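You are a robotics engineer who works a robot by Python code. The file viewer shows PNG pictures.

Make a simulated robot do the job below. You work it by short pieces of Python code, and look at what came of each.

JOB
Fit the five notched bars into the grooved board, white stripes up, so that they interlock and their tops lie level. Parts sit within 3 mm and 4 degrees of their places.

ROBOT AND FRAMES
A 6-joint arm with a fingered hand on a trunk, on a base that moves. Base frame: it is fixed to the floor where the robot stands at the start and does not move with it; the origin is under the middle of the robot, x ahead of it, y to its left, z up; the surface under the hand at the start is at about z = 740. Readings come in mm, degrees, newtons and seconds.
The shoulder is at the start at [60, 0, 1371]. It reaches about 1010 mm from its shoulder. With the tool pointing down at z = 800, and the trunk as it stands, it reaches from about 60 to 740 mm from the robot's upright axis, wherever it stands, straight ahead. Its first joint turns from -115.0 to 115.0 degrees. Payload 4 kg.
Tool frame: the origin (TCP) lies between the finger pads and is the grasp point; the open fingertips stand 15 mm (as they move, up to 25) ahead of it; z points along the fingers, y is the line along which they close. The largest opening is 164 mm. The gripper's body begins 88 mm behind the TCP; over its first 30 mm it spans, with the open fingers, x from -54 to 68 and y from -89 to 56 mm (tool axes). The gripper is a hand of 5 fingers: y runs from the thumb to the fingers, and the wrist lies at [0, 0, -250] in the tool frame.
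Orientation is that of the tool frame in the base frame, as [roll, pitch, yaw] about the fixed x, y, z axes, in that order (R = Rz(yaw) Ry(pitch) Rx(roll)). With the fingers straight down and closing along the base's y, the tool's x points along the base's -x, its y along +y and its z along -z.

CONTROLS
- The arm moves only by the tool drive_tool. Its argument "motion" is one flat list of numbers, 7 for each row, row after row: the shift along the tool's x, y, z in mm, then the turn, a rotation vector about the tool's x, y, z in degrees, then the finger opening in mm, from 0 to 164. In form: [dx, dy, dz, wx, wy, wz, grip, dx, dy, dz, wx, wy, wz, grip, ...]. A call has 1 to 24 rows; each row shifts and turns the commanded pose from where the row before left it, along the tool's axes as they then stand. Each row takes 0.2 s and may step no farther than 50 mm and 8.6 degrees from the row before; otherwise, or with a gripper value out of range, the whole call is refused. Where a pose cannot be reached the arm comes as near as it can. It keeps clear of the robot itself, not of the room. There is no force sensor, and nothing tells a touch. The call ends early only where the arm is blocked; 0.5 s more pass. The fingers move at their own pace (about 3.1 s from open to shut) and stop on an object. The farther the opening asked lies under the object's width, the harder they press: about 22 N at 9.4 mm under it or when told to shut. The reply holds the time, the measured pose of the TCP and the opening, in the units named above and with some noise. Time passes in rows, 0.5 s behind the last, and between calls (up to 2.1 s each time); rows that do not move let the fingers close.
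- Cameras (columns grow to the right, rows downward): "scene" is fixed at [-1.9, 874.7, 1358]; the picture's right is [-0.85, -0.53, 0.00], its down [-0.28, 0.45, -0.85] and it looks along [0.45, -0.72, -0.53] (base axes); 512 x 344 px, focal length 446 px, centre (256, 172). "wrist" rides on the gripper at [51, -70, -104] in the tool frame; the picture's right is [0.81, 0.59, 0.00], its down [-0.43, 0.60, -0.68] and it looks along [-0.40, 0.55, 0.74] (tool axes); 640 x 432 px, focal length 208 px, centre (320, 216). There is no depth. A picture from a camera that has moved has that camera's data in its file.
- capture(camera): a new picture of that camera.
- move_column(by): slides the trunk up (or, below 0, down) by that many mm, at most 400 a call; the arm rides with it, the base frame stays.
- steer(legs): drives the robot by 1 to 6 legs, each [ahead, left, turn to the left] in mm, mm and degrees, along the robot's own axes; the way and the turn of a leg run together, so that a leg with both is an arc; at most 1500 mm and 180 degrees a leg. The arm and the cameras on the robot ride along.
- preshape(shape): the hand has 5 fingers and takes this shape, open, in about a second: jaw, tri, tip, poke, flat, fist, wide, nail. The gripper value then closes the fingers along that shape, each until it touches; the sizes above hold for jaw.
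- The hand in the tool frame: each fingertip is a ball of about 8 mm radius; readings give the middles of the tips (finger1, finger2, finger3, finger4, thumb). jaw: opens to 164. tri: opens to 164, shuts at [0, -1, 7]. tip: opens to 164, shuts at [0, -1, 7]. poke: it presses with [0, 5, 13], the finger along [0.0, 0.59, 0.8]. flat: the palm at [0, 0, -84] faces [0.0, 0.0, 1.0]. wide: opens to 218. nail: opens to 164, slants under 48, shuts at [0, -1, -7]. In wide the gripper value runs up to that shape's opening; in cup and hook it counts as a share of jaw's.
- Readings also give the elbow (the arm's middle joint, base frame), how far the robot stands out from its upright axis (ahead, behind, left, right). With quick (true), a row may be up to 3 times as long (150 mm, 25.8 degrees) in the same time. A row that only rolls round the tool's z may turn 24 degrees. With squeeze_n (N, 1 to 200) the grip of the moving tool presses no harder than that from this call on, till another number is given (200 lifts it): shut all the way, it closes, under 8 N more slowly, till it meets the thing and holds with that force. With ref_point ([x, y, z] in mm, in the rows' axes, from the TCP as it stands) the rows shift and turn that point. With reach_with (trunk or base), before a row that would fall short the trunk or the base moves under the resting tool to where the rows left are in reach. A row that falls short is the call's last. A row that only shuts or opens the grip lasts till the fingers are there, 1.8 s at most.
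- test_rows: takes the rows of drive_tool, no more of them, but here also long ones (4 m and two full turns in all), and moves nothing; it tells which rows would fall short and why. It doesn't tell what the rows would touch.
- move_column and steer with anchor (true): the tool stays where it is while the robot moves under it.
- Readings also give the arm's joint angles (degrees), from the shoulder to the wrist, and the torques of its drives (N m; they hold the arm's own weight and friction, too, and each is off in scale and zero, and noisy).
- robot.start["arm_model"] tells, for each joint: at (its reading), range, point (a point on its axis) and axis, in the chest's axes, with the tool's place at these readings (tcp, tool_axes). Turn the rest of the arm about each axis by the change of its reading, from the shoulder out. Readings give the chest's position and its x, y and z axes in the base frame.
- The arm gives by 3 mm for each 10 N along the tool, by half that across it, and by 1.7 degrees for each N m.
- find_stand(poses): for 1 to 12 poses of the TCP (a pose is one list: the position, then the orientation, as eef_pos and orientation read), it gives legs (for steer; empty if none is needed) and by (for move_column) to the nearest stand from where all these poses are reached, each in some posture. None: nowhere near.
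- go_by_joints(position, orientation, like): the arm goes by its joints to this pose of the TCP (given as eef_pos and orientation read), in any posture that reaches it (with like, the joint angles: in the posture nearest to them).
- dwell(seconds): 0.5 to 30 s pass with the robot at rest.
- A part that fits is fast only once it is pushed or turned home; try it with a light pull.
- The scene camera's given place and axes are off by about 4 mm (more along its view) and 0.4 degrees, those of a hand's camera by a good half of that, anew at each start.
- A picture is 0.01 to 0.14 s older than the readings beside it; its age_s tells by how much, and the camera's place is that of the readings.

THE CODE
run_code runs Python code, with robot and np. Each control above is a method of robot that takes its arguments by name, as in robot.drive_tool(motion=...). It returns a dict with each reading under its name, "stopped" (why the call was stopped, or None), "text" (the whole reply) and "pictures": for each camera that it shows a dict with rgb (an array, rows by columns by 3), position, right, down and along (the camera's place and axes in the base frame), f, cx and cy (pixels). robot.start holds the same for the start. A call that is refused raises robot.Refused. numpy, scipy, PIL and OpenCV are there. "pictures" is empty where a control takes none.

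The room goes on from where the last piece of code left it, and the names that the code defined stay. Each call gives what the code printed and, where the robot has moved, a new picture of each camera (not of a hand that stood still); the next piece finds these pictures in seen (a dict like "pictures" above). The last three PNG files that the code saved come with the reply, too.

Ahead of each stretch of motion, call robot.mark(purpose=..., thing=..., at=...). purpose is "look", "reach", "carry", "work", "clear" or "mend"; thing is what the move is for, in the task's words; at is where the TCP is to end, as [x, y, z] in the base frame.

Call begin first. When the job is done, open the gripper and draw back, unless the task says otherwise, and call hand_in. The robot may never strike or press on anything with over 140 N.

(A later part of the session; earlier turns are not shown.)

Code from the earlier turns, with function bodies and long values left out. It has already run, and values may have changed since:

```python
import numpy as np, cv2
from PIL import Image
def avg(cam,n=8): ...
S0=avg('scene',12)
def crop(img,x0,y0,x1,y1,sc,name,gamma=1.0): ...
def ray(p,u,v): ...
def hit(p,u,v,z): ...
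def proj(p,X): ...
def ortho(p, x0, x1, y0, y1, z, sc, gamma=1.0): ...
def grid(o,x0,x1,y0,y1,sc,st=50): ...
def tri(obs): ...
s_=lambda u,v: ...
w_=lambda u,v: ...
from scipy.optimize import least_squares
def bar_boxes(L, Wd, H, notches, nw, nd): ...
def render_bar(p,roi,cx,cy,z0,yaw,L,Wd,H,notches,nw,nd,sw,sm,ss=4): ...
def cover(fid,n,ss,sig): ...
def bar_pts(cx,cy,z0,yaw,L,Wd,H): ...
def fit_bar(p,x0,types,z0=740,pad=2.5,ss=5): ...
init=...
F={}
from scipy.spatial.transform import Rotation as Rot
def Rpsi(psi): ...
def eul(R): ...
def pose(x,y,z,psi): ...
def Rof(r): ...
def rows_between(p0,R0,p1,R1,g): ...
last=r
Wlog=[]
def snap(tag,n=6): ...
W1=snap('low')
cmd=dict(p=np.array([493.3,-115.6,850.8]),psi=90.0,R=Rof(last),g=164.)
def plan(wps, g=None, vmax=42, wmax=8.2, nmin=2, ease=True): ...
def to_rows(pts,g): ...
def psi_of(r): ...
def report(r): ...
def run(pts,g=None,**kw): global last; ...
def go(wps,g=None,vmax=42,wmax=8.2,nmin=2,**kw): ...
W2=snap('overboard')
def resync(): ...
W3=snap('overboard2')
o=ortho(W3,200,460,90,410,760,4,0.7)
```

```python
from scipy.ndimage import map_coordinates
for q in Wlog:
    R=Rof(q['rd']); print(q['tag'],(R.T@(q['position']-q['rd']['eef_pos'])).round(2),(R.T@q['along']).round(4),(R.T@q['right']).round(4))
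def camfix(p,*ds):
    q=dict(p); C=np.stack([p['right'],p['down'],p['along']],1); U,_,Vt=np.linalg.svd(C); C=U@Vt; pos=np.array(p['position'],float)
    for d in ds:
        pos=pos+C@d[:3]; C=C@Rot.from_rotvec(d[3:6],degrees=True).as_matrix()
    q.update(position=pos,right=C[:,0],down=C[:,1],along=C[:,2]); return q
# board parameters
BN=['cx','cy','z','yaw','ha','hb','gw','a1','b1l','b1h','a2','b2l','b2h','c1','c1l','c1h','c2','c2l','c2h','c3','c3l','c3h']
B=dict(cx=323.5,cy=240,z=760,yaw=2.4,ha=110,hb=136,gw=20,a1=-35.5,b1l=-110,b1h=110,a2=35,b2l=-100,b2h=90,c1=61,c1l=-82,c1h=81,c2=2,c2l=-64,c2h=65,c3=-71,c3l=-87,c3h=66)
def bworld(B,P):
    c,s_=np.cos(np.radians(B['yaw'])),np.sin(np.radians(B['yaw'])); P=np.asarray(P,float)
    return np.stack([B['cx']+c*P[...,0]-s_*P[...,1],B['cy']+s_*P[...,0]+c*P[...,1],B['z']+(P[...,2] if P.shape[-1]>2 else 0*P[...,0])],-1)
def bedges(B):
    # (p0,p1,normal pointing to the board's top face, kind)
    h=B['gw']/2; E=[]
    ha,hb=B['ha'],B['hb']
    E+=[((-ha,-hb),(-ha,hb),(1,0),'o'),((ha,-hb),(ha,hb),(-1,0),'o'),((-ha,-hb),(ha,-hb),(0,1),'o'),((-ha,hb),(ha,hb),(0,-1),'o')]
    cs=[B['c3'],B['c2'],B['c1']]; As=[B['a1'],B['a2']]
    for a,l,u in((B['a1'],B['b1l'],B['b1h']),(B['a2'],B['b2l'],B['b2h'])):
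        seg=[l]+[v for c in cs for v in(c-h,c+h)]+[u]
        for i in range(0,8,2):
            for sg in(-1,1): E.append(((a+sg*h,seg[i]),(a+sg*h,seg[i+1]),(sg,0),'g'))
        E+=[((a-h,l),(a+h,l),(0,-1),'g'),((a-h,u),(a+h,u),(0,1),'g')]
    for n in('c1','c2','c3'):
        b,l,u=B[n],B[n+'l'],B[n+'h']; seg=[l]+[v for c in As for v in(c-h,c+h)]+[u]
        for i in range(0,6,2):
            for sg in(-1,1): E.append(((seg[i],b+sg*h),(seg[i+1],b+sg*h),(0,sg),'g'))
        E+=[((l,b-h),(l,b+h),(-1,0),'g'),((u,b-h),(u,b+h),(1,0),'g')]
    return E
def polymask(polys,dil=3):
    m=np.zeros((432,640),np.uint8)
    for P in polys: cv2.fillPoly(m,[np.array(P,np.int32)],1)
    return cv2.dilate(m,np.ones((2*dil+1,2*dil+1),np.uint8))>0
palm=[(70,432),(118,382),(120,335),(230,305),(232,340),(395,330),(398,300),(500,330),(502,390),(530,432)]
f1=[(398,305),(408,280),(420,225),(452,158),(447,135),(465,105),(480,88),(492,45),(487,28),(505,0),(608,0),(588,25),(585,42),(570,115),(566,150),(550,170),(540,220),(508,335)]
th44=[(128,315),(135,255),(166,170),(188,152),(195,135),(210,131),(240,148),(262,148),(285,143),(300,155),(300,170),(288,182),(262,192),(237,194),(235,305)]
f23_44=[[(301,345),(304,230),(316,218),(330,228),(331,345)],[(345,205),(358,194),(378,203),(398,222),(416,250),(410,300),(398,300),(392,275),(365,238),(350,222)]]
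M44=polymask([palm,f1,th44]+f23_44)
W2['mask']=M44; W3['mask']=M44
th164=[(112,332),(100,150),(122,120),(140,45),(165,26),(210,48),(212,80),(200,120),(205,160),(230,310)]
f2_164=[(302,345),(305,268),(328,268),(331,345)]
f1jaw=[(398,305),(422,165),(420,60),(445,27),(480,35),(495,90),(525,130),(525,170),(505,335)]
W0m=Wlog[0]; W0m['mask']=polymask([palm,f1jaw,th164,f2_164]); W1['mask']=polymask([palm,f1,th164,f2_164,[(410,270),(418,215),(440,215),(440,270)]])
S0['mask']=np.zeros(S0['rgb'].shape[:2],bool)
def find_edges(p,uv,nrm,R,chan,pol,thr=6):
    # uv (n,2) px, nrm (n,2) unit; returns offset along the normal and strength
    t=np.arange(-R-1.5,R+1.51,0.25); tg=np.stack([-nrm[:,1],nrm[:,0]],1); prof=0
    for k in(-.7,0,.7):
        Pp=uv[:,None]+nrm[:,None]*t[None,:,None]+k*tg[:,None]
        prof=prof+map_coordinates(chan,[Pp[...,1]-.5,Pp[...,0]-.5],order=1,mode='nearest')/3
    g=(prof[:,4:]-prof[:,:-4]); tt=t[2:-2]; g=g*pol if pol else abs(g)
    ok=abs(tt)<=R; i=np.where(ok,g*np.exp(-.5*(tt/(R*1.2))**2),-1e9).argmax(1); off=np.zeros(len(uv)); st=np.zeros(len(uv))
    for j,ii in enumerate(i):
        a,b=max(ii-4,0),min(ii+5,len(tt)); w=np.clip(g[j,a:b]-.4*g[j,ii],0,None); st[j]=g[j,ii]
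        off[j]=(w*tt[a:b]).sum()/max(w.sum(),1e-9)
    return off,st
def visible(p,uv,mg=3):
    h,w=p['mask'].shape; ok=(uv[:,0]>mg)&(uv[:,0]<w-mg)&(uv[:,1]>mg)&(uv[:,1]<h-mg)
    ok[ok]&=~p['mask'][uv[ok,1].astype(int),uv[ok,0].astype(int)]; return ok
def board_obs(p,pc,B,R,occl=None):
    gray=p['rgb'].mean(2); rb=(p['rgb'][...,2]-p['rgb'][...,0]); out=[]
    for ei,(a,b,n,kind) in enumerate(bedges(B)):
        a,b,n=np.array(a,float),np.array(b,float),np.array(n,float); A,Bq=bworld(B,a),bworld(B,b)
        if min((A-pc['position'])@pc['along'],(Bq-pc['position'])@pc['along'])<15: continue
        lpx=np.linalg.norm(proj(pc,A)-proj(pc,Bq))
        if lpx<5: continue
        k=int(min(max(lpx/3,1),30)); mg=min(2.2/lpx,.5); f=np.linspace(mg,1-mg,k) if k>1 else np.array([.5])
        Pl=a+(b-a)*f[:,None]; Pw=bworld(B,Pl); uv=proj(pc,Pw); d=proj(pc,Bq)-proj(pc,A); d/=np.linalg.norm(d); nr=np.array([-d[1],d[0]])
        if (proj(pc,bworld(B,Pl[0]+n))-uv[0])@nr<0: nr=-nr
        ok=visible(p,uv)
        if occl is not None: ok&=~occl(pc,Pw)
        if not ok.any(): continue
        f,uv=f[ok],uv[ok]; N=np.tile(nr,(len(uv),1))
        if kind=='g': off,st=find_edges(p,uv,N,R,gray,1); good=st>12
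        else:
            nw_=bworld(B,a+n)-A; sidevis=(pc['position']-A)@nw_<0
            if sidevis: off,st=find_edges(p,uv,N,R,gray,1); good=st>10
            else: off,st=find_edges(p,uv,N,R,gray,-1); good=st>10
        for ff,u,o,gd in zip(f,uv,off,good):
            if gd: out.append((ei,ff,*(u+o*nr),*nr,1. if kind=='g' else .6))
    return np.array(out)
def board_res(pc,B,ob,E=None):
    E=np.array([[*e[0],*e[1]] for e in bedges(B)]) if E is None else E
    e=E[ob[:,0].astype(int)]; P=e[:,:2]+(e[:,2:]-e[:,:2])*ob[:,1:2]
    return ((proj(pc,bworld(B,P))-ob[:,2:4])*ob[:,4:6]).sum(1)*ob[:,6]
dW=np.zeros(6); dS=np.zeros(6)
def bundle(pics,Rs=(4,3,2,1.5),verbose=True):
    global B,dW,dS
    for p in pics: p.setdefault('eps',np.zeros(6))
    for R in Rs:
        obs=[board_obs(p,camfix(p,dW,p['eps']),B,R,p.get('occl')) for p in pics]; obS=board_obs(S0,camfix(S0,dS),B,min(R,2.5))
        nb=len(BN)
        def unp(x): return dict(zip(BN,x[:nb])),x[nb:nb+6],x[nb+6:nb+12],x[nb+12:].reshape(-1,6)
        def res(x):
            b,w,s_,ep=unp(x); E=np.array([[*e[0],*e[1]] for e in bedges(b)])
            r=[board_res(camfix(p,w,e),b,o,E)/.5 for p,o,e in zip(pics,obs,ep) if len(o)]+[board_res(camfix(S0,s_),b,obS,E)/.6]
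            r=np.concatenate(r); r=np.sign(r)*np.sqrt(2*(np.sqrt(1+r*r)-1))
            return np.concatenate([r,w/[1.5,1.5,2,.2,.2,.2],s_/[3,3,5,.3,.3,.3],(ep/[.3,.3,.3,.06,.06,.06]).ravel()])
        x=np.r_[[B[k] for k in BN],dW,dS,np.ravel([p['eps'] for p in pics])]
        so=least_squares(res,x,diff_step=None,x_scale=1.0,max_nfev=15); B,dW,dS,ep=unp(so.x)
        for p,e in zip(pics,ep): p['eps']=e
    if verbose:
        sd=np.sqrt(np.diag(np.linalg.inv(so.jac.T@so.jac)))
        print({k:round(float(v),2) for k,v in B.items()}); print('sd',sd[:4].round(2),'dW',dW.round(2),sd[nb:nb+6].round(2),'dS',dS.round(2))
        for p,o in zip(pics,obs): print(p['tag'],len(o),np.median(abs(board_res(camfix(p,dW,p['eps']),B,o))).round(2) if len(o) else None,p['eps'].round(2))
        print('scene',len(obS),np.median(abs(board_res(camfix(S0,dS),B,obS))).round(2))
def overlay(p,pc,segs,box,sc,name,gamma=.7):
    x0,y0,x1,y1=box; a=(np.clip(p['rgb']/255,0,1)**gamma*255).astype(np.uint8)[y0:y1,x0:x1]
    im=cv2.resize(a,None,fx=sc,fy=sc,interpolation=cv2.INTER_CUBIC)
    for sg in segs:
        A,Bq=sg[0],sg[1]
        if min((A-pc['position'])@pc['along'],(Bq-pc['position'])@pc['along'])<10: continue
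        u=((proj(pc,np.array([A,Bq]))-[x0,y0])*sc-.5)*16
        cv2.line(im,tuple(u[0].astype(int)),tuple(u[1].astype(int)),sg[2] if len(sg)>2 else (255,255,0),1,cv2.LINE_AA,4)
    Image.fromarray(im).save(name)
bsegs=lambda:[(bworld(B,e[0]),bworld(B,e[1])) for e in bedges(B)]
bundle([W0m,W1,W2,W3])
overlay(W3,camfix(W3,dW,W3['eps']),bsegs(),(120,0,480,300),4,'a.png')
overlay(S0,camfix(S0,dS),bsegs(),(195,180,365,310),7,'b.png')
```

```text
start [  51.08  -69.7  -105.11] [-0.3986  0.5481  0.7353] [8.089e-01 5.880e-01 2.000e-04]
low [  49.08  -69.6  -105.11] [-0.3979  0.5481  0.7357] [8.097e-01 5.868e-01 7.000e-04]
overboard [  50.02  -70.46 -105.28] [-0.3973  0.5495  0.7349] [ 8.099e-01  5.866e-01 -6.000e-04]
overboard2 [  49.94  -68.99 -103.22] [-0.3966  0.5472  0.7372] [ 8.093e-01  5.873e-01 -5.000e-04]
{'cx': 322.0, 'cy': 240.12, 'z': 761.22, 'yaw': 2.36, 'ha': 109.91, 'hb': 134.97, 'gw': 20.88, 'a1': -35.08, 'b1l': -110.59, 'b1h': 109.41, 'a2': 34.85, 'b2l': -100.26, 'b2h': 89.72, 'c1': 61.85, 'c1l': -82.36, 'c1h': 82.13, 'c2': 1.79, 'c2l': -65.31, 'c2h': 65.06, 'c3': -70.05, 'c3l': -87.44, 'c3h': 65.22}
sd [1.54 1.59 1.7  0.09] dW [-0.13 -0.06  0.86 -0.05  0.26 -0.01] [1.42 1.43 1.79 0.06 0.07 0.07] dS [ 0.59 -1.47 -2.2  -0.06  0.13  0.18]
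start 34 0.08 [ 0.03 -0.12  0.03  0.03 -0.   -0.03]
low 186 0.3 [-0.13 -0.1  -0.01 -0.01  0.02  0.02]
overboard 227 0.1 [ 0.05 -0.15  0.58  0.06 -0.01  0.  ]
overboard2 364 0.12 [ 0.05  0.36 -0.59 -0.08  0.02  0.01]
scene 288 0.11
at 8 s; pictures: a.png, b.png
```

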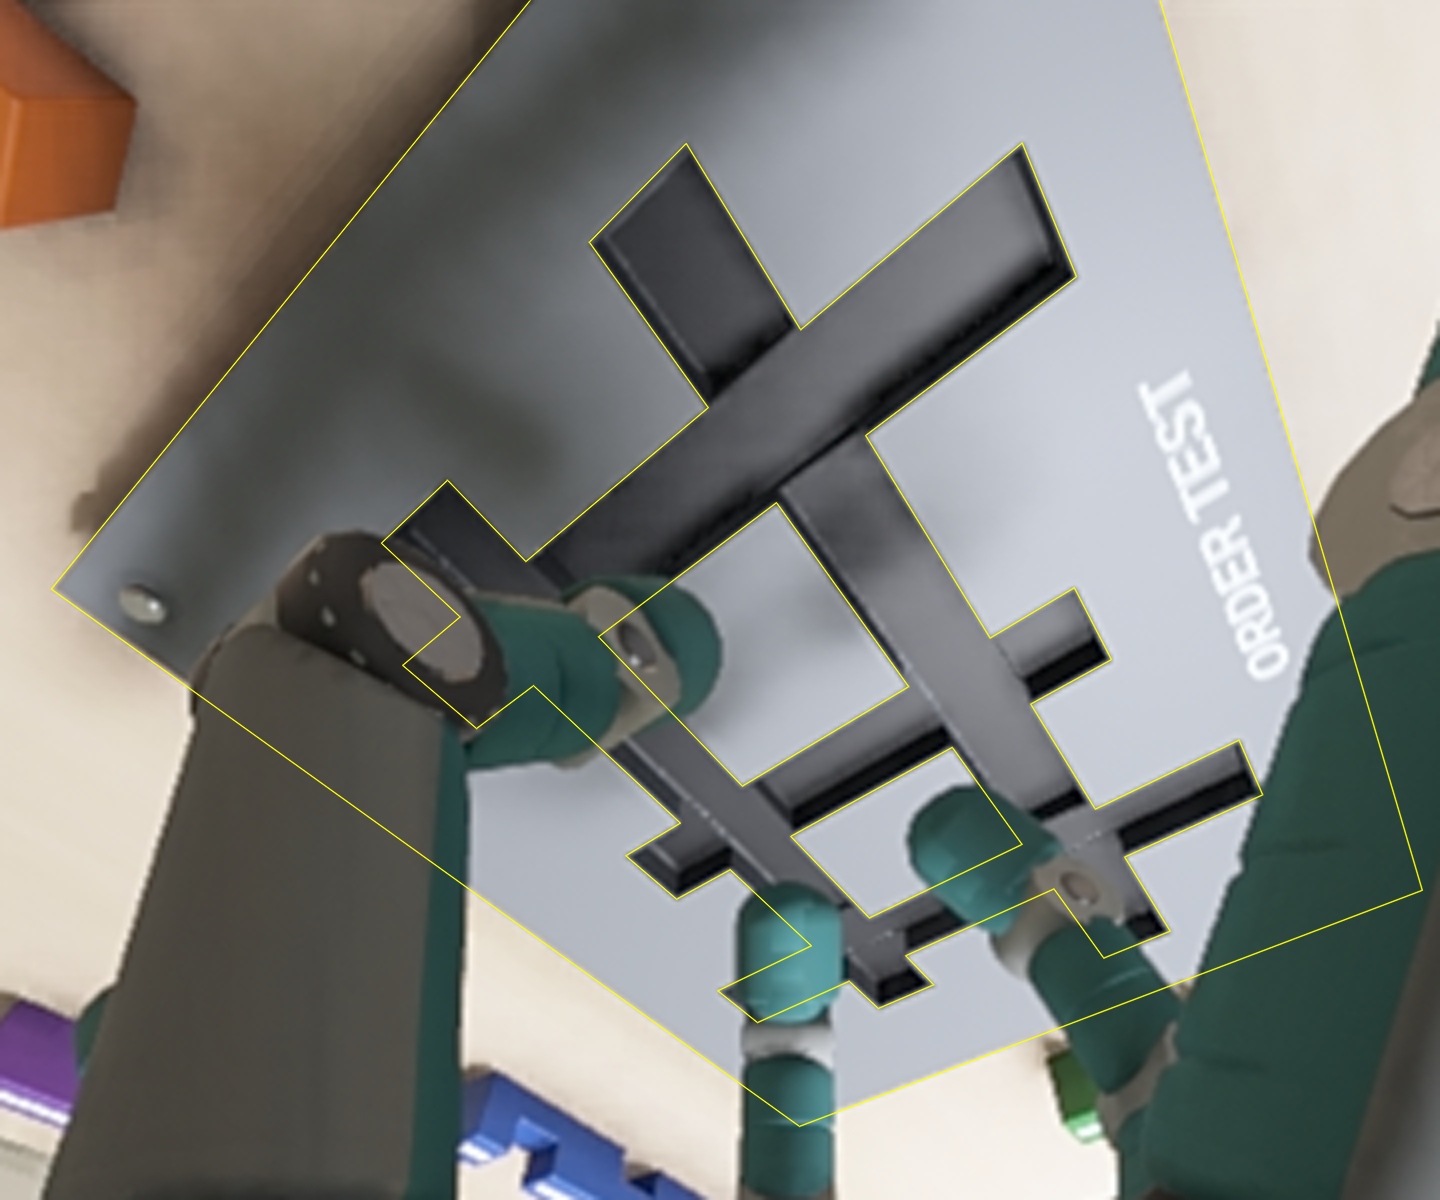

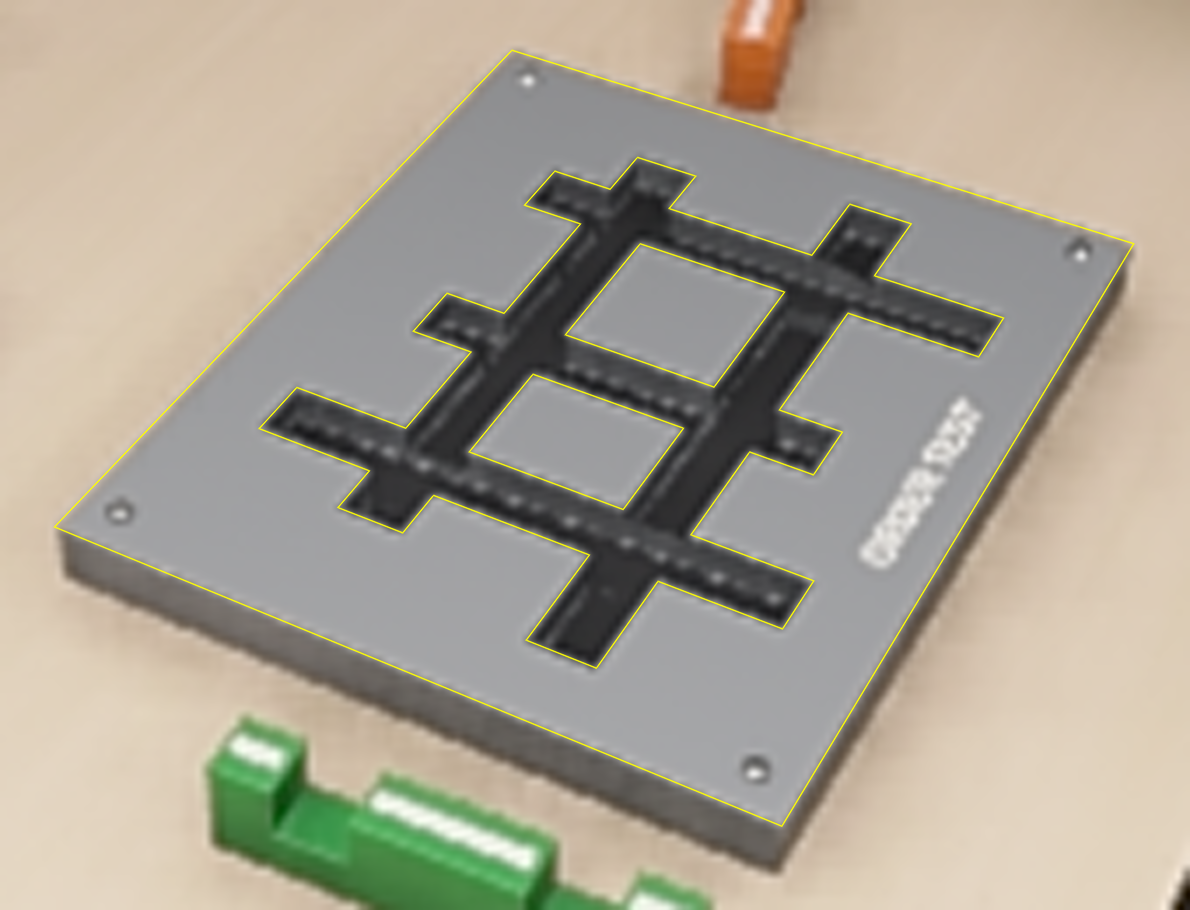

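```python
Sc=camfix(S0,dS)
print('board foot',tri([(Sc,(195+890/8,180+997/8))]) if 0 else '', )
for z in(739,740,741,742,743):
    print(z,(proj(Sc,bworld(B,[-B['ha'],B['hb'],z-B['z']]))-[195,180])*8,(proj(Sc,bworld(B,[B['ha'],B['hb'],z-B['z']]))-[195,180])*8)
for k,(x0,t) in init.items():
    x,im,sd=fit_bar(Sc,F[k],t,z0=741); F[k]=x; print(k,x.round(1),round(sd,1))
g=F['green']
r=go([(290,330,822,93.5),(g[0],g[1],800,90+g[2])])
W4=snap('abovegreen'); W4['mask']=M44; crop(W4['rgb'],200,60,480,330,4,'a.png',0.7)
```

```text
board foot 
739 [ 887.61891401 1014.25997759] [ 68.14372014 669.6461412 ]
740 [ 887.88307377 1011.15334143] [ 67.88312753 666.65346015]
741 [ 888.14759158 1008.04249442] [ 67.62221846 663.6571448 ]
742 [ 888.41246817 1004.92742799] [ 67.36099235 660.65718854]
743 [ 888.67770428 1001.80813354] [ 67.09944862 657.65358473]
green [271.3 421.    4.5 128.2  19.2  29.   22.4  15.9   6.    1.7 -35.   35.1] 11.4
red [683.6 361.6  93.6 218.5  17.9  29.7  22.8  16.    6.9   1.5 -61.5  -2.3
  70.4] 13.5
purple [631.8 252.3  94.  149.9  18.6  29.4  22.4  16.2   6.2   1.5 -23.7  46. ] 14.0
blue [528.9 397.4  90.6 188.2  17.8  29.9  23.1  15.5   6.4   1.4 -66.5  -7.6
  64.4] 14.7
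orange [388.4  -4.  106.6 162.3  19.9  29.5  22.3  10.8   5.9  -0.4 -34.1  44. ] 11.2
t 10.3 stopped None pos [267.9, 422.3, 802.9] err [-3.4  1.3  2.9] psi 94.5 z axis(deg) [ 0.01 -0.1 ] w 44.4
  tips [[113.1, -36.1, -11.7], [18.1, 23.8, 6.2], [-17.8, 23.6, 6.0], [-113.4, -36.3, -11.1], [0.0, -30.1, 6.9]] q [-63.7, 42.3, 0.0, 113.6, 0.1, 24.0, -30.9] tau [0.46, -16.32, 0.14, -7.48, 0.11, -0.05, -0.08]
at 11 s; pictures: scene, wrist, a.png
```

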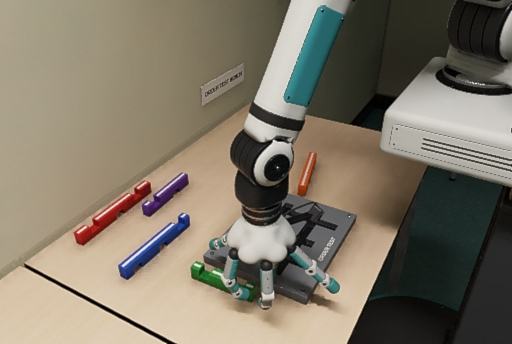

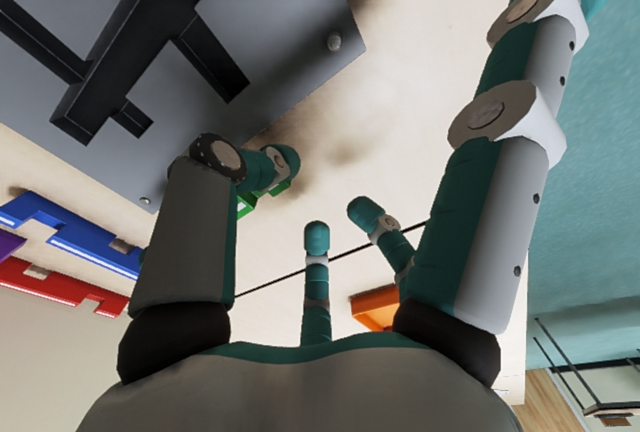

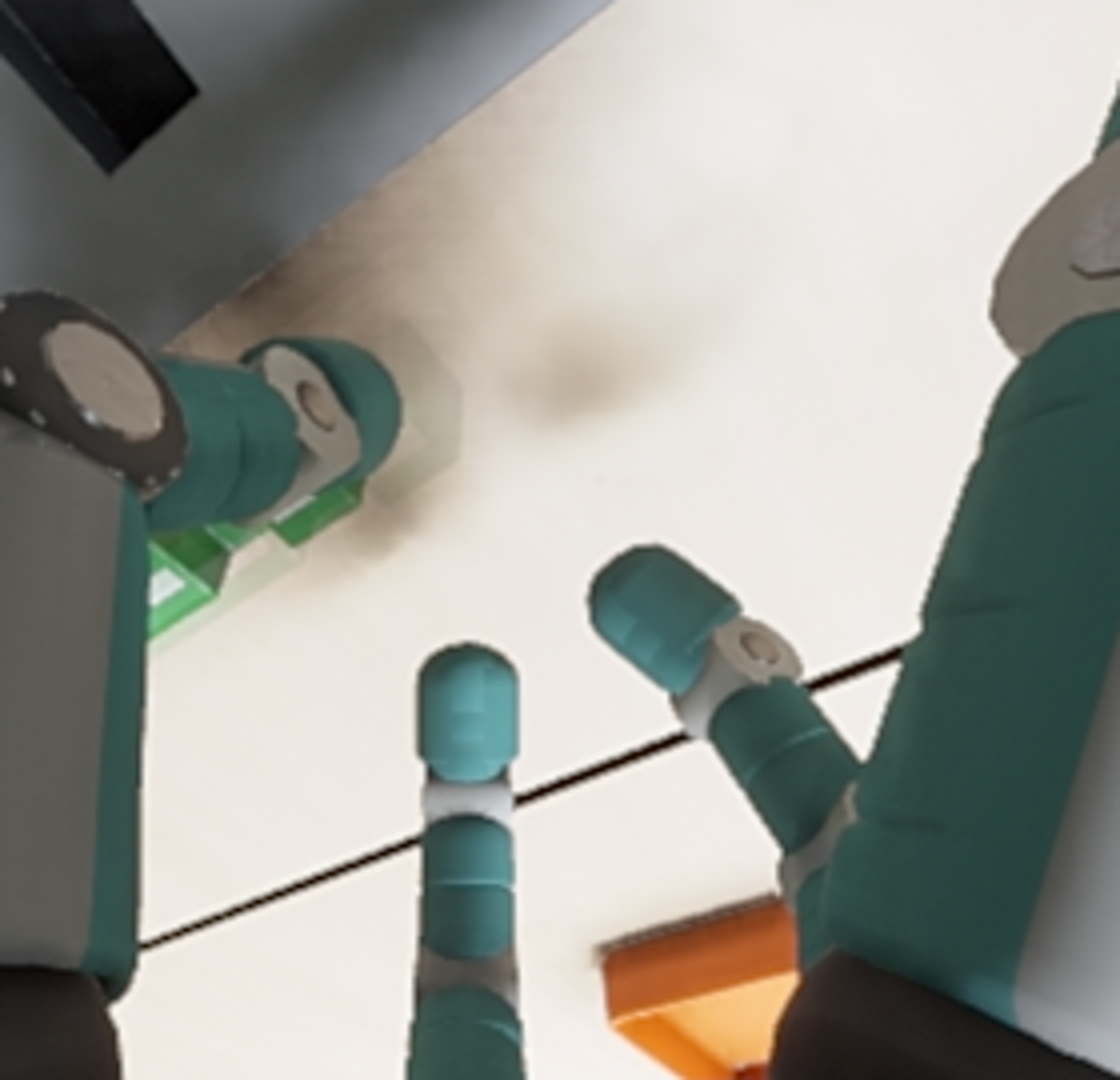

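```python
print(last['text'])
a=last['pictures']['scene']['rgb']; b=last['pictures']['wrist']['rgb']
S1=avg('scene',8); W4=snap('abovegreen'); W4['mask']=M44; Wlog.pop(-2)
crop(np.hstack([np.asarray(a)[230:340,170:350],S1['rgb'][230:340,170:350]]),0,0,360,110,4,'a.png',.8)
crop(np.hstack([np.asarray(b)[110:260,180:380],W4['rgb'][110:260,180:380]]),0,0,400,150,4,'b.png',.8)
d=abs(S1['rgb']-S0['rgb']); crop(np.clip(d*3,0,255),0,0,512,344,2,'c.png')
```

```text
time_s: 10.3
eef_pos: [267.9, 422.3, 802.9]
orientation: [-179.9, 0.0, -175.5]
gripper_width: 44.4
shape: tri
fingertips: [[113.1, -36.1, -11.7], [18.1, 23.8, 6.2], [-17.8, 23.6, 6.0], [-113.4, -36.3, -11.1], [0.0, -30.1, 6.9]]
joint angles: [-63.7, 42.3, 0.0, 113.6, 0.1, 24.0, -30.9]
joint torques: [0.46, -16.32, 0.14, -7.48, 0.11, -0.05, -0.08]
elbow: [181.7, 239.0, 1408.3]
joints allow a turn about the tool's z of: [200.0, -140.0]
trunk travel left (down, up): [-699.0, 291.0]
robot x, y, heading: [-1.3, 1.1, 0.1]
stands out: [396.0, 308.0, 487.0, 308.0]
chest position: [0.6, 3.9, 1172.8]
chest axes: [[1.0, 0.0, -0.0005], [0.0, 1.0, -0.0028], [0.0005, 0.0028, 1.0]]
Traceback (most recent call last):
  File "code15", line 3, in <module>
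    a=last['pictures']['scene']['rgb']; b=last['pictures']['wrist']['rgb']
      ~~~~~~~~~~~~~~~~^^^^^^^^^
KeyError: 'scene'
at 11 s; pictures: none, as the robot has not moved
```

```python
a=seen['scene']['rgb']; b=seen['wrist']['rgb']
S1=avg('scene',8); W4=snap('abovegreen'); W4['mask']=M44; Wlog.pop(-2)
crop(np.hstack([np.asarray(a)[230:340,170:350],S1['rgb'][230:340,170:350]]),0,0,360,110,4,'a.png',.8)
crop(np.hstack([np.asarray(b)[110:260,180:380],W4['rgb'][110:260,180:380]]),0,0,400,150,4,'b.png',.8)
d=abs(S1['rgb']-S0['rgb']); crop(np.clip(d*3,0,255),0,0,512,344,2,'c.png')
```

```text
at 11 s; pictures: a.png, b.png, c.png
```

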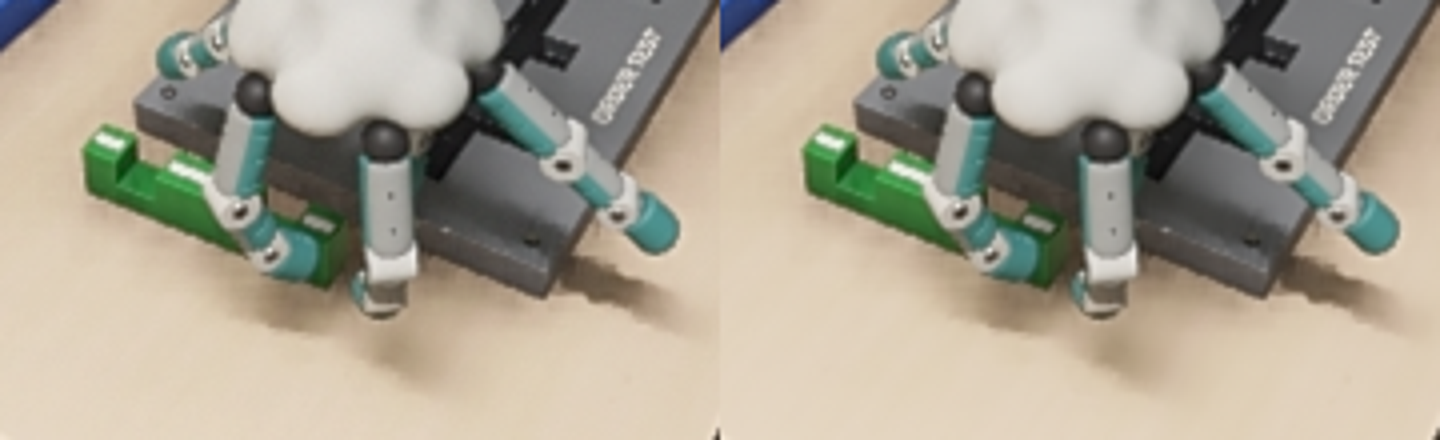

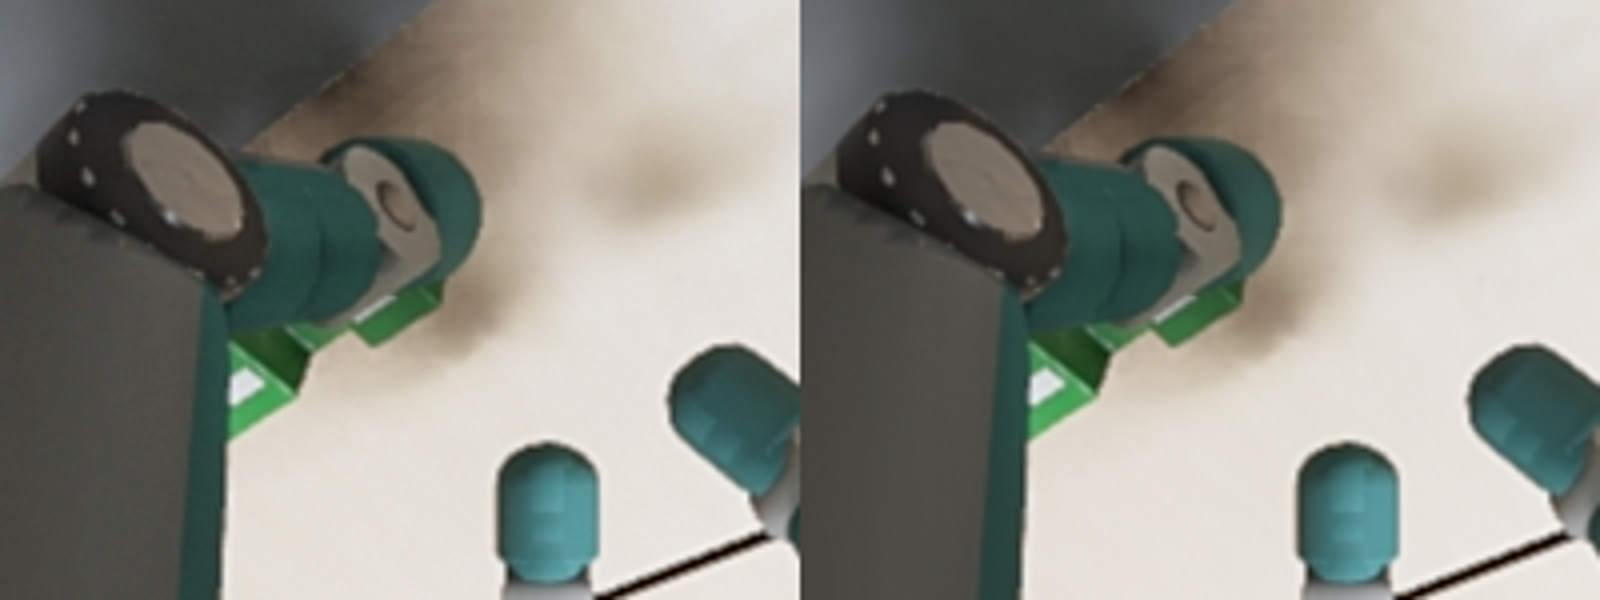

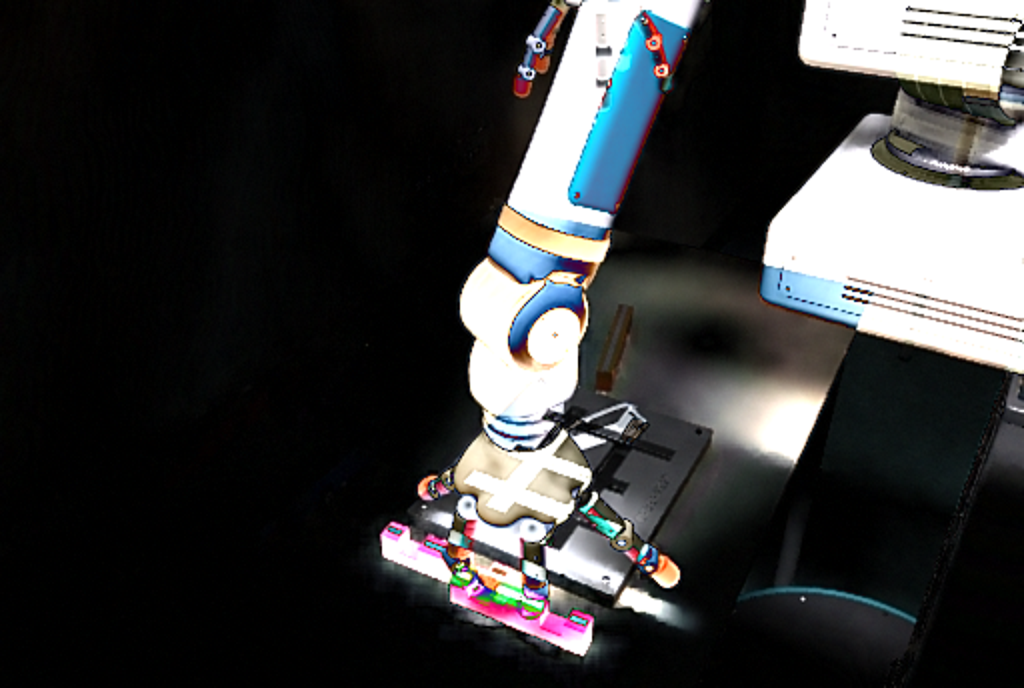

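```python
BW,BH,NW,ND,SW=18.,30.,22.,15.5,6.
BAR={'green':dict(L=127.4,n=[(-35,1),(35,1)]),
'red':dict(L=217.,n=[(-61.9,1),(-2,-1),(70,1)]),
'purple':dict(L=149.6,n=[(-24,-1),(46,1)]),
'blue':dict(L=187.,n=[(-67,1),(-7,-1),(65,-1)]),
'orange':dict(L=161.5,n=[(-35,-1),(35,-1)])}
def Rz(a): return Rot.from_euler('z',a,degrees=True).as_matrix()
for k in BAR: BAR[k].update(t=np.array([F[k][0],F[k][1],741.]),R=Rz(F[k][2]))
def chroma(img,k):
    I=np.asarray(img,float)+10; R_,G_,B_=I[...,0],I[...,1],I[...,2]; S_=(R_+G_+B_)/3
    c={'green':G_-(R_*.5+B_*.5),'red':R_-G_,'purple':(R_*.35+B_*.65)-G_,'blue':B_-R_,'orange':R_-B_*.6-G_*.4}[k]
    return 100*c/np.sqrt(S_*100)/1.0
def boxes(k): b=BAR[k]; return bar_boxes(b['L'],BW,BH,b['n'],NW,ND)
def cast(k,t,R,o,D):
    o=(o-t)@R; D=D@R; D=np.where(abs(D)<1e-9,1e-9,D); best=np.full(D.shape[:-1],np.inf)
    for a,b,za,zb,top in boxes(k):
        t1=(np.array([a,-BW/2,za])-o)/D; t2=(np.array([b,BW/2,zb])-o)/D
        tn=np.minimum(t1,t2).max(-1); tf=np.maximum(t1,t2).min(-1); m=(tn<tf)&(tn>0)&(tn<best); best[m]=tn[m]
    return best
def bar_edges(k):
    b=BAR[k]; L=b['L']; top=[(-L/2,BH)]; bot=[(-L/2,0)]
    for c,t in sorted(b['n']):
        if t>0: top+=[(c-NW/2,BH),(c-NW/2,BH-ND),(c+NW/2,BH-ND),(c+NW/2,BH)]
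        else: bot+=[(c-NW/2,0),(c-NW/2,ND),(c+NW/2,ND),(c+NW/2,0)]
    top.append((L/2,BH)); bot.append((L/2,0)); pr=top+bot[::-1]; E=[]
    for i,(x,z) in enumerate(pr):
        x2,z2=pr[(i+1)%len(pr)]
        for y in(-BW/2,BW/2): E.append(((x,y,z),(x2,y,z2),'b'))
        E.append(((x,-BW/2,z),(x,BW/2,z),'b'))
    tp=[x for x,z in top if z==BH]
    for a,c in zip(tp[::2],tp[1::2]):
        for y in(-SW/2,SW/2): E.append(((a+2,y,BH+.1),(c-2,y,BH+.1),'s'))
    return E
def rays(pc,uv): return pc['along']+pc['right']*((uv[:,0]-pc['cx'])/pc['f'])[:,None]+pc['down']*((uv[:,1]-pc['cy'])/pc['f'])[:,None]
def bar_obs(p,pc,k,t,R,Rs,others=(),zmin=None,thr=10):
    ch=chroma(p['rgb'],k); out=[]; o=pc['position']
    for a,b,kind in bar_edges(k):
        a,b=np.array(a,float),np.array(b,float); A,Bq=t+R@a,t+R@b
        if min((A-o)@pc['along'],(Bq-o)@pc['along'])<15: continue
        d=proj(pc,Bq)-proj(pc,A); lpx=np.linalg.norm(d)
        if lpx<3.5: continue
        d/=lpx; nr=np.array([-d[1],d[0]]); n=int(min(max(lpx/2.5,1),50)); mg=min(1.8/lpx,.5); f=np.linspace(mg,1-mg,n) if n>1 else np.array([.5])
        Pl=a+(b-a)*f[:,None]; Pw=t+Pl@R.T; uv=proj(pc,Pw); ok=visible(p,uv)
        ok&=cast(k,t,R,o,Pw-o)>1-1.0/np.linalg.norm(Pw-o,axis=1)
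        for k2 in others: ok&=cast(k2,BAR[k2]['t'],BAR[k2]['R'],o,Pw-o)>1
        if zmin is not None: ok&=Pw[:,2]>zmin
        if kind=='b':
            h1=np.isfinite(cast(k,t,R,o,rays(pc,uv+nr*.3))); h2=np.isfinite(cast(k,t,R,o,rays(pc,uv-nr*.3))); ok&=h1!=h2; sg=np.where(h1,1,-1)
        else:
            sg=np.full(n,np.sign((proj(pc,t+R@(Pl[0]*[1,1.5,1]))-uv[0])@nr))
        if not ok.any(): continue
        N=nr*sg[ok][:,None]; off,st=find_edges(p,uv[ok],N,Rs,ch,1)
        for P_,u,o_,s_,n_ in zip(Pl[ok],uv[ok],off,st,N):
            if s_>thr: out.append((*P_,*(u+o_*n_),*n_,kind=='s'))
    return np.array(out,float).reshape(-1,8)
def fit_pose(k,views,t,R,sig=(20,20,.7,.3,.3,10),Rss=(5,3,2,1.5),others=(),zmin=None,verbose=True,sp=.5):
    # sig: priors in the bar's own axes (mm, deg); the last two unknowns per view are edge biases
    x=np.zeros(6+2*len(views)); sig=np.array(sig,float)
    P=lambda x:(t+R@x[:3],R@Rot.from_rotvec(x[3:6],degrees=True).as_matrix())
    for Rs in Rss:
        obs=[bar_obs(p,pc,k,*P(x),Rs if pc['f']<300 else min(Rs,2.5),others,zmin) for p,pc in views]
        def rr(x):
            t1,R1=P(x); return [((proj(pc,t1+ob[:,:3]@R1.T)-ob[:,3:5])*ob[:,5:7]).sum(1)+np.where(ob[:,7]>0,x[7+2*i],x[6+2*i]) for i,((p,pc),ob) in enumerate(zip(views,obs))]
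        def res(x):
            r=np.concatenate(rr(x))/sp; r=np.sign(r)*np.sqrt(2*(np.sqrt(1+r*r)-1))*.6
            return np.concatenate([r,x[:6]/sig,x[6:]/.25])
        so=least_squares(res,x,max_nfev=20); x=so.x
    t1,R1=P(x)
    if verbose:
        sd=np.sqrt(np.diag(np.linalg.inv(so.jac.T@so.jac)))
        print(k,'t',t1.round(2),'rpy',Rot.from_matrix(R1).as_euler('xyz',degrees=True).round(2),'sd',sd[:6].round(2),'bias',x[6:].round(2),'n',[len(o) for o in obs],'med',[np.median(abs(r)).round(2) if len(r) else None for r in rr(x)])
    return t1,R1
def barsegs(k,t,R,col=(255,255,0)): return [(t+R@np.array(a,float),t+R@np.array(b,float),col) for a,b,_ in bar_edges(k)]
def smask(polys):
    m=np.zeros((344,512),np.uint8)
    for P in polys: cv2.fillPoly(m,[np.array(P,np.int32)],1)
    return m>0
S1['mask']=smask([[(219,250),(238,250),(238,282),(252,290),(252,302),(234,302),(219,280)]])
bundle([W0m,W1,W2,W3,W4],verbose=True)
Sc=camfix(S0,dS)
c0=hit(Sc,170+110/4,230+138/4,771); print(c0)
t,R=np.array([c0[0]-54.5,c0[1]-3,741]),Rz(3)
t,R=fit_pose('green',[(S1,Sc)],t,R,Rss=(3,3,2,1.5))
t,R=fit_pose('green',[(S1,Sc),(W4,camfix(W4,dW,W4['eps']))],t,R,Rss=(3,2,1.5))
BAR['green'].update(t=t,R=R)
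overlay(S1,Sc,barsegs('green',t,R),(180,250,270,310),10,'a.png')
overlay(W4,camfix(W4,dW,W4['eps']),barsegs('green',t,R),(200,130,330,240),8,'b.png')
```

```text
{'cx': 322.21, 'cy': 240.34, 'z': 760.98, 'yaw': 2.27, 'ha': 110.14, 'hb': 135.15, 'gw': 21.01, 'a1': -35.12, 'b1l': -110.73, 'b1h': 110.59, 'a2': 34.93, 'b2l': -100.36, 'b2h': 90.69, 'c1': 62.21, 'c1l': -82.56, 'c1h': 82.28, 'c2': 1.96, 'c2l': -65.46, 'c2h': 65.26, 'c3': -70.1, 'c3l': -87.61, 'c3h': 65.4}
sd [1.52 1.56 1.68 0.06] dW [-0.08 -0.25  0.6  -0.08  0.22  0.03] [1.42 1.42 1.79 0.06 0.05 0.06] dS [-0.46 -1.14 -4.14 -0.04  0.17  0.23]
start 35 0.08 [ 0.04 -0.16  0.02  0.04 -0.   -0.03]
low 186 0.32 [-0.22 -0.2  -0.   -0.    0.01  0.02]
overboard 226 0.11 [ 0.06 -0.08  0.61  0.06 -0.02  0.02]
overboard2 364 0.11 [ 0.09  0.59 -0.44 -0.1   0.02  0.04]
abovegreen 250 0.1 [ 0.02 -0.16 -0.17 -0.01  0.02 -0.05]
scene 288 0.13
[412.89057002 413.39975466 771.        ]
green t [357.26 410.67 740.99] rpy [-0.08 -0.03  4.14] sd [0.7  0.67 0.7  0.3  0.29 0.54] bias [0.21 0.14] n [52] med [np.float64(0.27)]
green t [356.82 411.05 741.36] rpy [-0.17 -0.09  4.1 ] sd [0.45 0.27 0.37 0.3  0.26 0.36] bias [0.2  0.15 0.1  0.06] n [52, 20] med [np.float64(0.28), np.float64(0.17)]
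at 11 s; pictures: a.png, b.png
```

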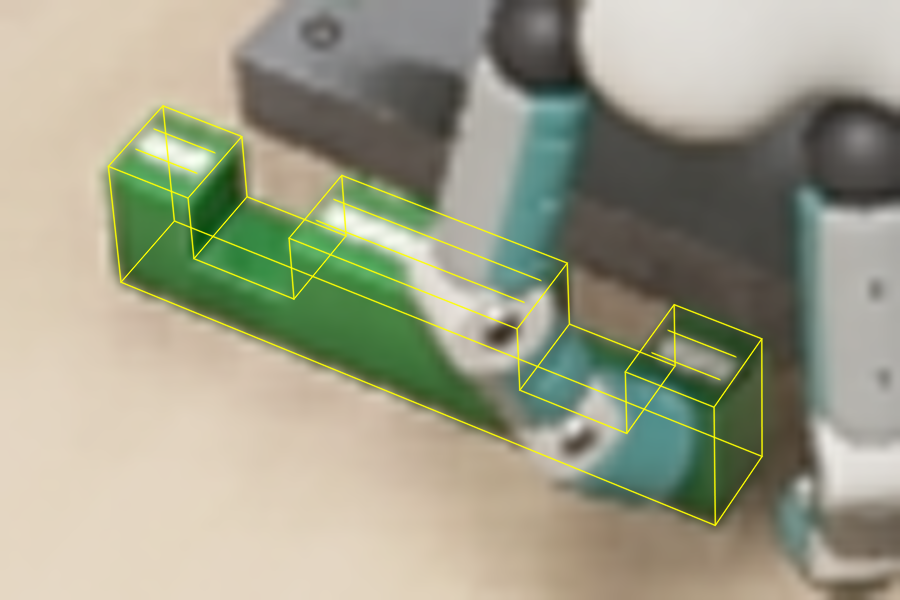

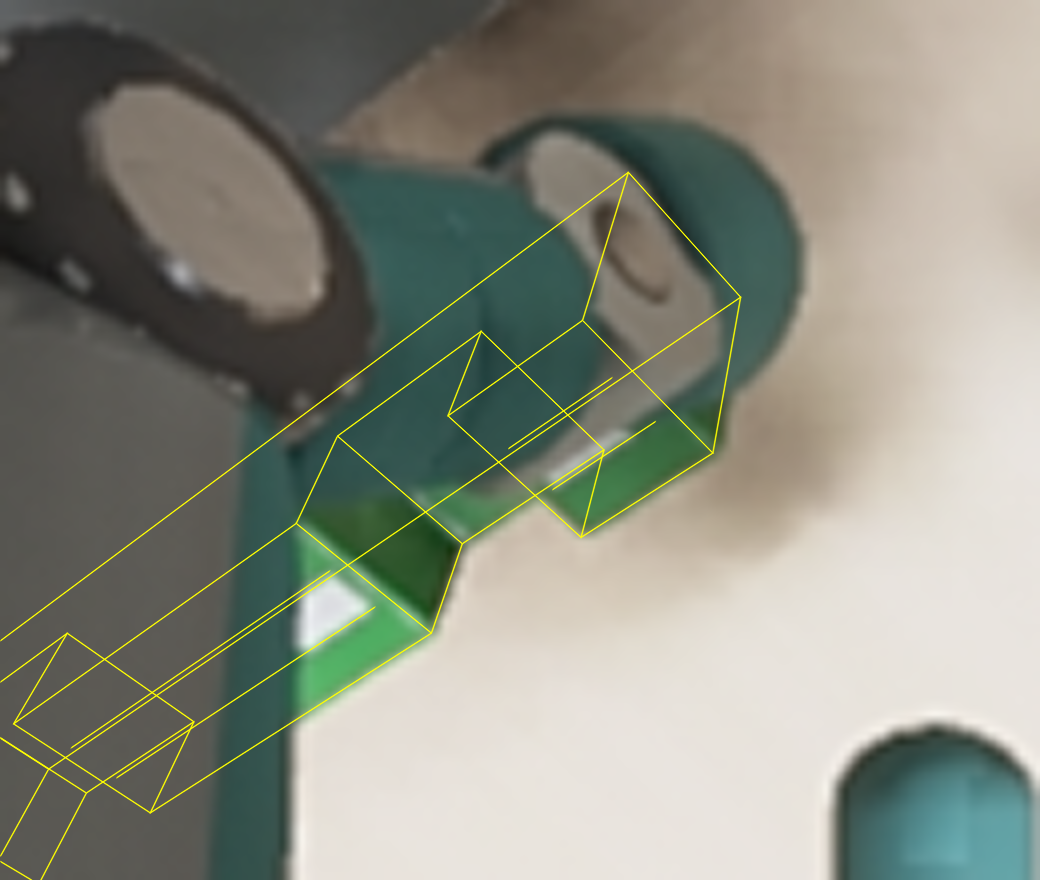

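```python
CAM_T=np.array([50.6,-69.9,-104.4])
def camR(p): return np.stack([p['right'],p['down'],p['along']],1)
CAM_R=Rot.from_matrix([Rof(q['rd']).T@camR(camfix(q)) for q in Wlog]).mean().as_matrix()
def tcp_from(p,eps=None):
    q=camfix(p,p.get('eps',np.zeros(6)) if eps is None else eps); R=camR(q)@CAM_R.T; return q['position']-R@CAM_T,R
def psiR(R):
    a=np.degrees(np.arctan2(R[1,1],R[0,1])); return a+360*np.round((cmd['psi']-a)/360)
for q in Wlog: print(q['tag'],q['rd']['eef_pos'],tcp_from(q,np.zeros(6))[0].round(1),tcp_from(q)[0].round(1))
def sync(q):
    p,R=tcp_from(q); cmd['p']=.7*p+.3*np.array(q['rd']['eef_pos']); print('sync',cmd['p'].round(2),round(psiR(R),2),np.degrees(R[:2,2]).round(2))
sync(W4)
def bar_yaw(k): return np.degrees(np.arctan2(BAR[k]['R'][1,0],BAR[k]['R'][0,0]))
def grasp_xy(k,s_along,psi,w=34):
    b=BAR[k]; P=b['t']+b['R']@[s_along,0,0]; return P[:2]+Rpsi(psi)[:2,1]*2.0
gp=grasp_xy('green',0,90+bar_yaw('green'))
robot.mark(purpose='reach',thing='green notched bar',at=[float(gp[0]),float(gp[1]),770])
r=go([(*gp,796,90+bar_yaw('green'))],g=34)
W5=snap('abovegreen2'); W5['mask']=M44; crop(W5['rgb'],200,60,480,330,4,'a.png',0.7)
```

```text
start [495.3, -115.0, 1050.6] [ 495.  -114.8 1051.4] [ 494.8 -115.  1051.2]
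low [493.2, -115.6, 850.8] [ 494.8 -115.4  851.5] [ 494.9 -115.6  851.4]
overboard [327.4, 104.6, 849.2] [328.  104.2 850.2] [328.1 104.4 849.6]
overboard2 [311.0, 203.4, 826.9] [311.5 204.1 825.5] [311.6 204.5 826.4]
abovegreen [267.9, 422.3, 802.9] [269. 422. 802.] [268.8 421.9 802.1]
sync [268.55 421.99 802.32] 94.52 [-0.03 -0.02]
t 11.9 stopped None pos [358.3, 411.4, 794.3] err [ 1.6 -1.6 -1.7] psi 94.1 z axis(deg) [0.09 0.21] w 32.0
  tips [[109.6, -35.5, -8.6], [13.5, 20.2, 7.0], [-13.7, 20.4, 6.7], [-110.1, -34.7, -8.0], [0.5, -25.4, 6.9]] q [-54.0, 46.6, 0.0, 106.0, 0.4, 27.1, -40.4] tau [-0.02, -17.76, 0.04, -8.17, -0.06, -0.12, 0.0]
at 12 s; pictures: scene, wrist, a.png
```

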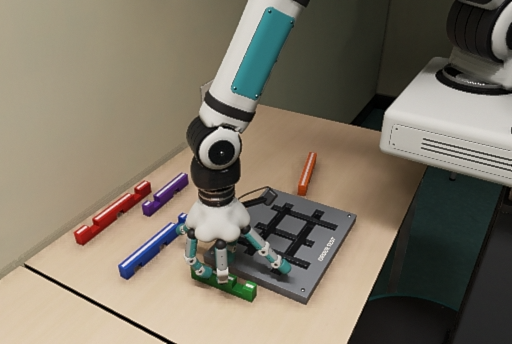

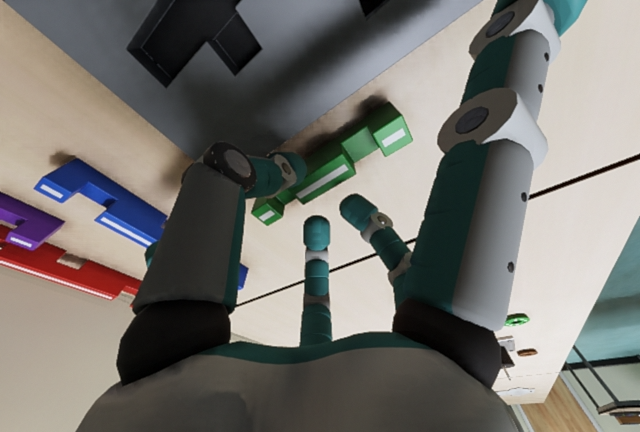

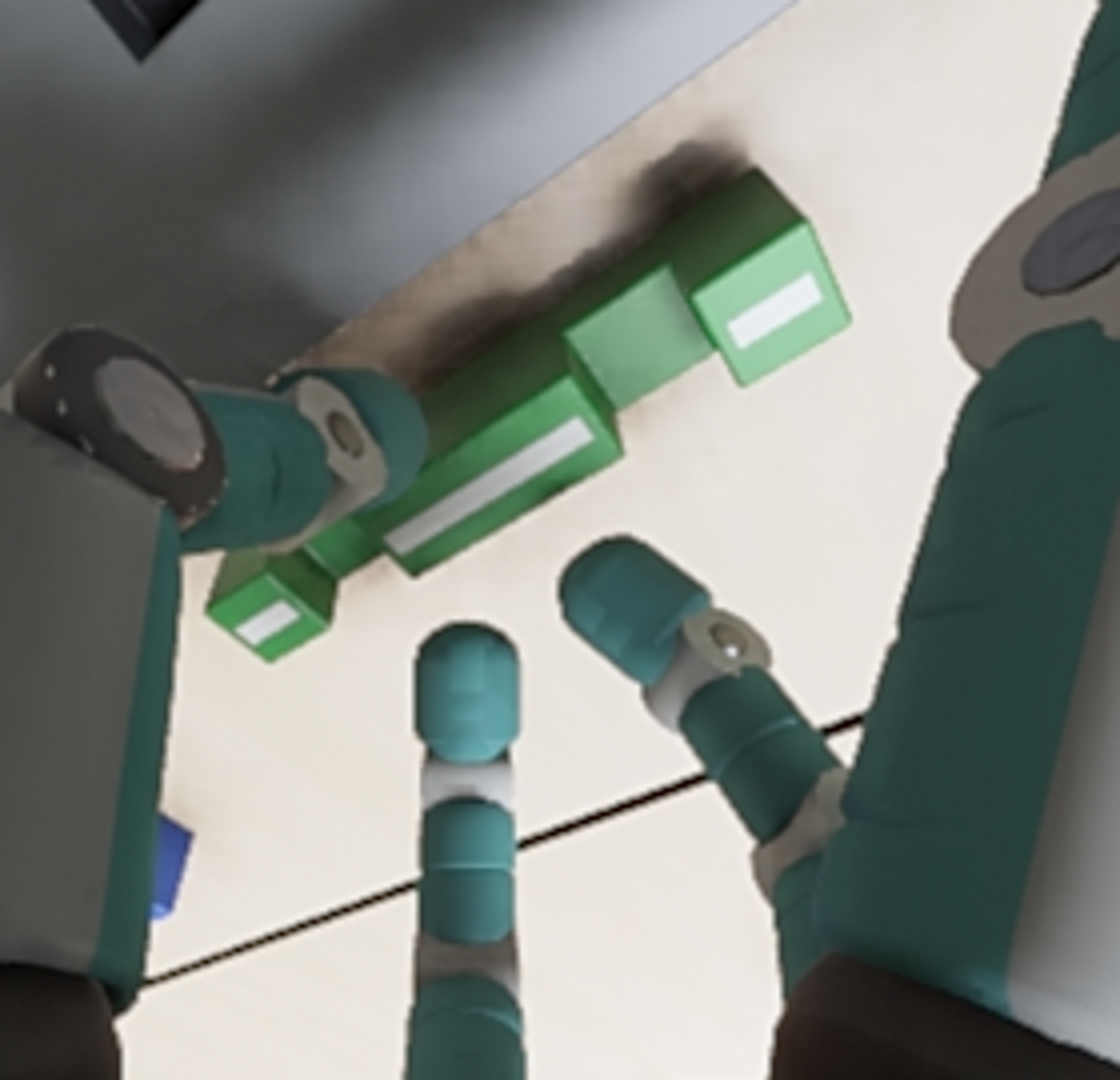

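```python
def teal(img):
    I=np.asarray(img,float)+3; R_,G_,B_=I[...,0],I[...,1],I[...,2]
    m=((G_/R_>1.3)&(B_/G_>.8)&(B_/G_<1.15)).astype(np.uint8)
    return cv2.morphologyEx(m,cv2.MORPH_OPEN,np.ones((4,4),np.uint8))
f1b=[(398,305),(406,280),(416,225),(442,158),(436,140),(450,112),(470,92),(474,50),(470,35),(495,0),(608,0),(588,25),(585,42),(570,115),(566,150),(550,170),(540,220),(508,335)]
th34=[(128,315),(145,255),(178,180),(198,155),(210,143),(225,140),(245,154),(268,153),(290,150),(304,160),(307,172),(297,185),(270,198),(246,198),(237,305)]
f23_34=[[(301,345),(303,225),(316,214),(330,224),(331,345)],[(339,205),(352,193),(372,201),(394,221),(416,250),(410,300),(398,300),(388,275),(360,238),(344,222)]]
M34=polymask([palm,f1b,th34]+f23_34,2)
def setmask(q,M): q['mask']=M|(cv2.dilate(teal(q['rgb']),np.ones((5,5),np.uint8))>0)
setmask(W5,M34)
def occl_by(ks,poses=None):
    ps=[(k,*(poses[k] if poses and k in poses else (BAR[k]['t'].copy(),BAR[k]['R'].copy()))) for k in ks]
    def f(pc,Pw):
        o=pc['position']; m=np.zeros(len(Pw),bool); uv=proj(pc,Pw); dep=(Pw-o)@pc['along']
        for k,t,R in ps:
            for du in((0,0),(3,0),(-3,0),(0,3),(0,-3)): m|=cast(k,t,R,o,rays(pc,uv+du))<dep+25
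        return m
    return f
W5['occl']=occl_by(['green'])
GOOD=[W0m,W1,W2,W3,W4,W5]
bundle(GOOD,Rs=(3,2,1.5))
pc=camfix(W5,dW,W5['eps'])
t,R=fit_pose('green',[(W5,pc)],BAR['green']['t'],BAR['green']['R'],sig=(5,5,2,.3,.3,3))
overlay(W5,pc,barsegs('green',t,R),(240,90,430,240),7,'a.png')
BAR['green'].update(t=t,R=R); sync(W5)
```

```text
{'cx': 322.2, 'cy': 240.28, 'z': 760.99, 'yaw': 2.24, 'ha': 110.07, 'hb': 135.11, 'gw': 21.03, 'a1': -35.06, 'b1l': -110.7, 'b1h': 110.36, 'a2': 34.92, 'b2l': -100.33, 'b2h': 90.69, 'c1': 62.17, 'c1l': -82.51, 'c1h': 82.3, 'c2': 1.95, 'c2l': -65.41, 'c2h': 65.25, 'c3': -70.08, 'c3l': -87.54, 'c3h': 65.4}
sd [1.5  1.56 1.68 0.05] dW [-0.08 -0.24  0.62 -0.07  0.22  0.07] [1.42 1.42 1.79 0.05 0.04 0.05] dS [-0.64 -1.18 -3.65 -0.04  0.19  0.24]
start 34 0.08 [ 0.02 -0.17  0.02  0.04 -0.01 -0.04]
low 186 0.32 [-0.2  -0.24 -0.01  0.01  0.01  0.  ]
overboard 226 0.11 [ 0.05 -0.1   0.63  0.06 -0.02  0.02]
overboard2 364 0.1 [ 0.04  0.57 -0.41 -0.1   0.01  0.03]
abovegreen 249 0.11 [-0.15 -0.22 -0.15 -0.02  0.01 -0.07]
abovegreen2 121 0.07 [ 0.24  0.15 -0.06 -0.01  0.02  0.05]
scene 288 0.12
green t [356.31 410.66 742.04] rpy [-0.1  -0.01  3.86] sd [0.16 0.26 0.44 0.28 0.28 0.19] bias [0.18 0.04] n [172] med [np.float64(0.19)]
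sync [358.84 412.   794.22] 93.99 [-0.05  0.29]
at 12 s; pictures: a.png
```

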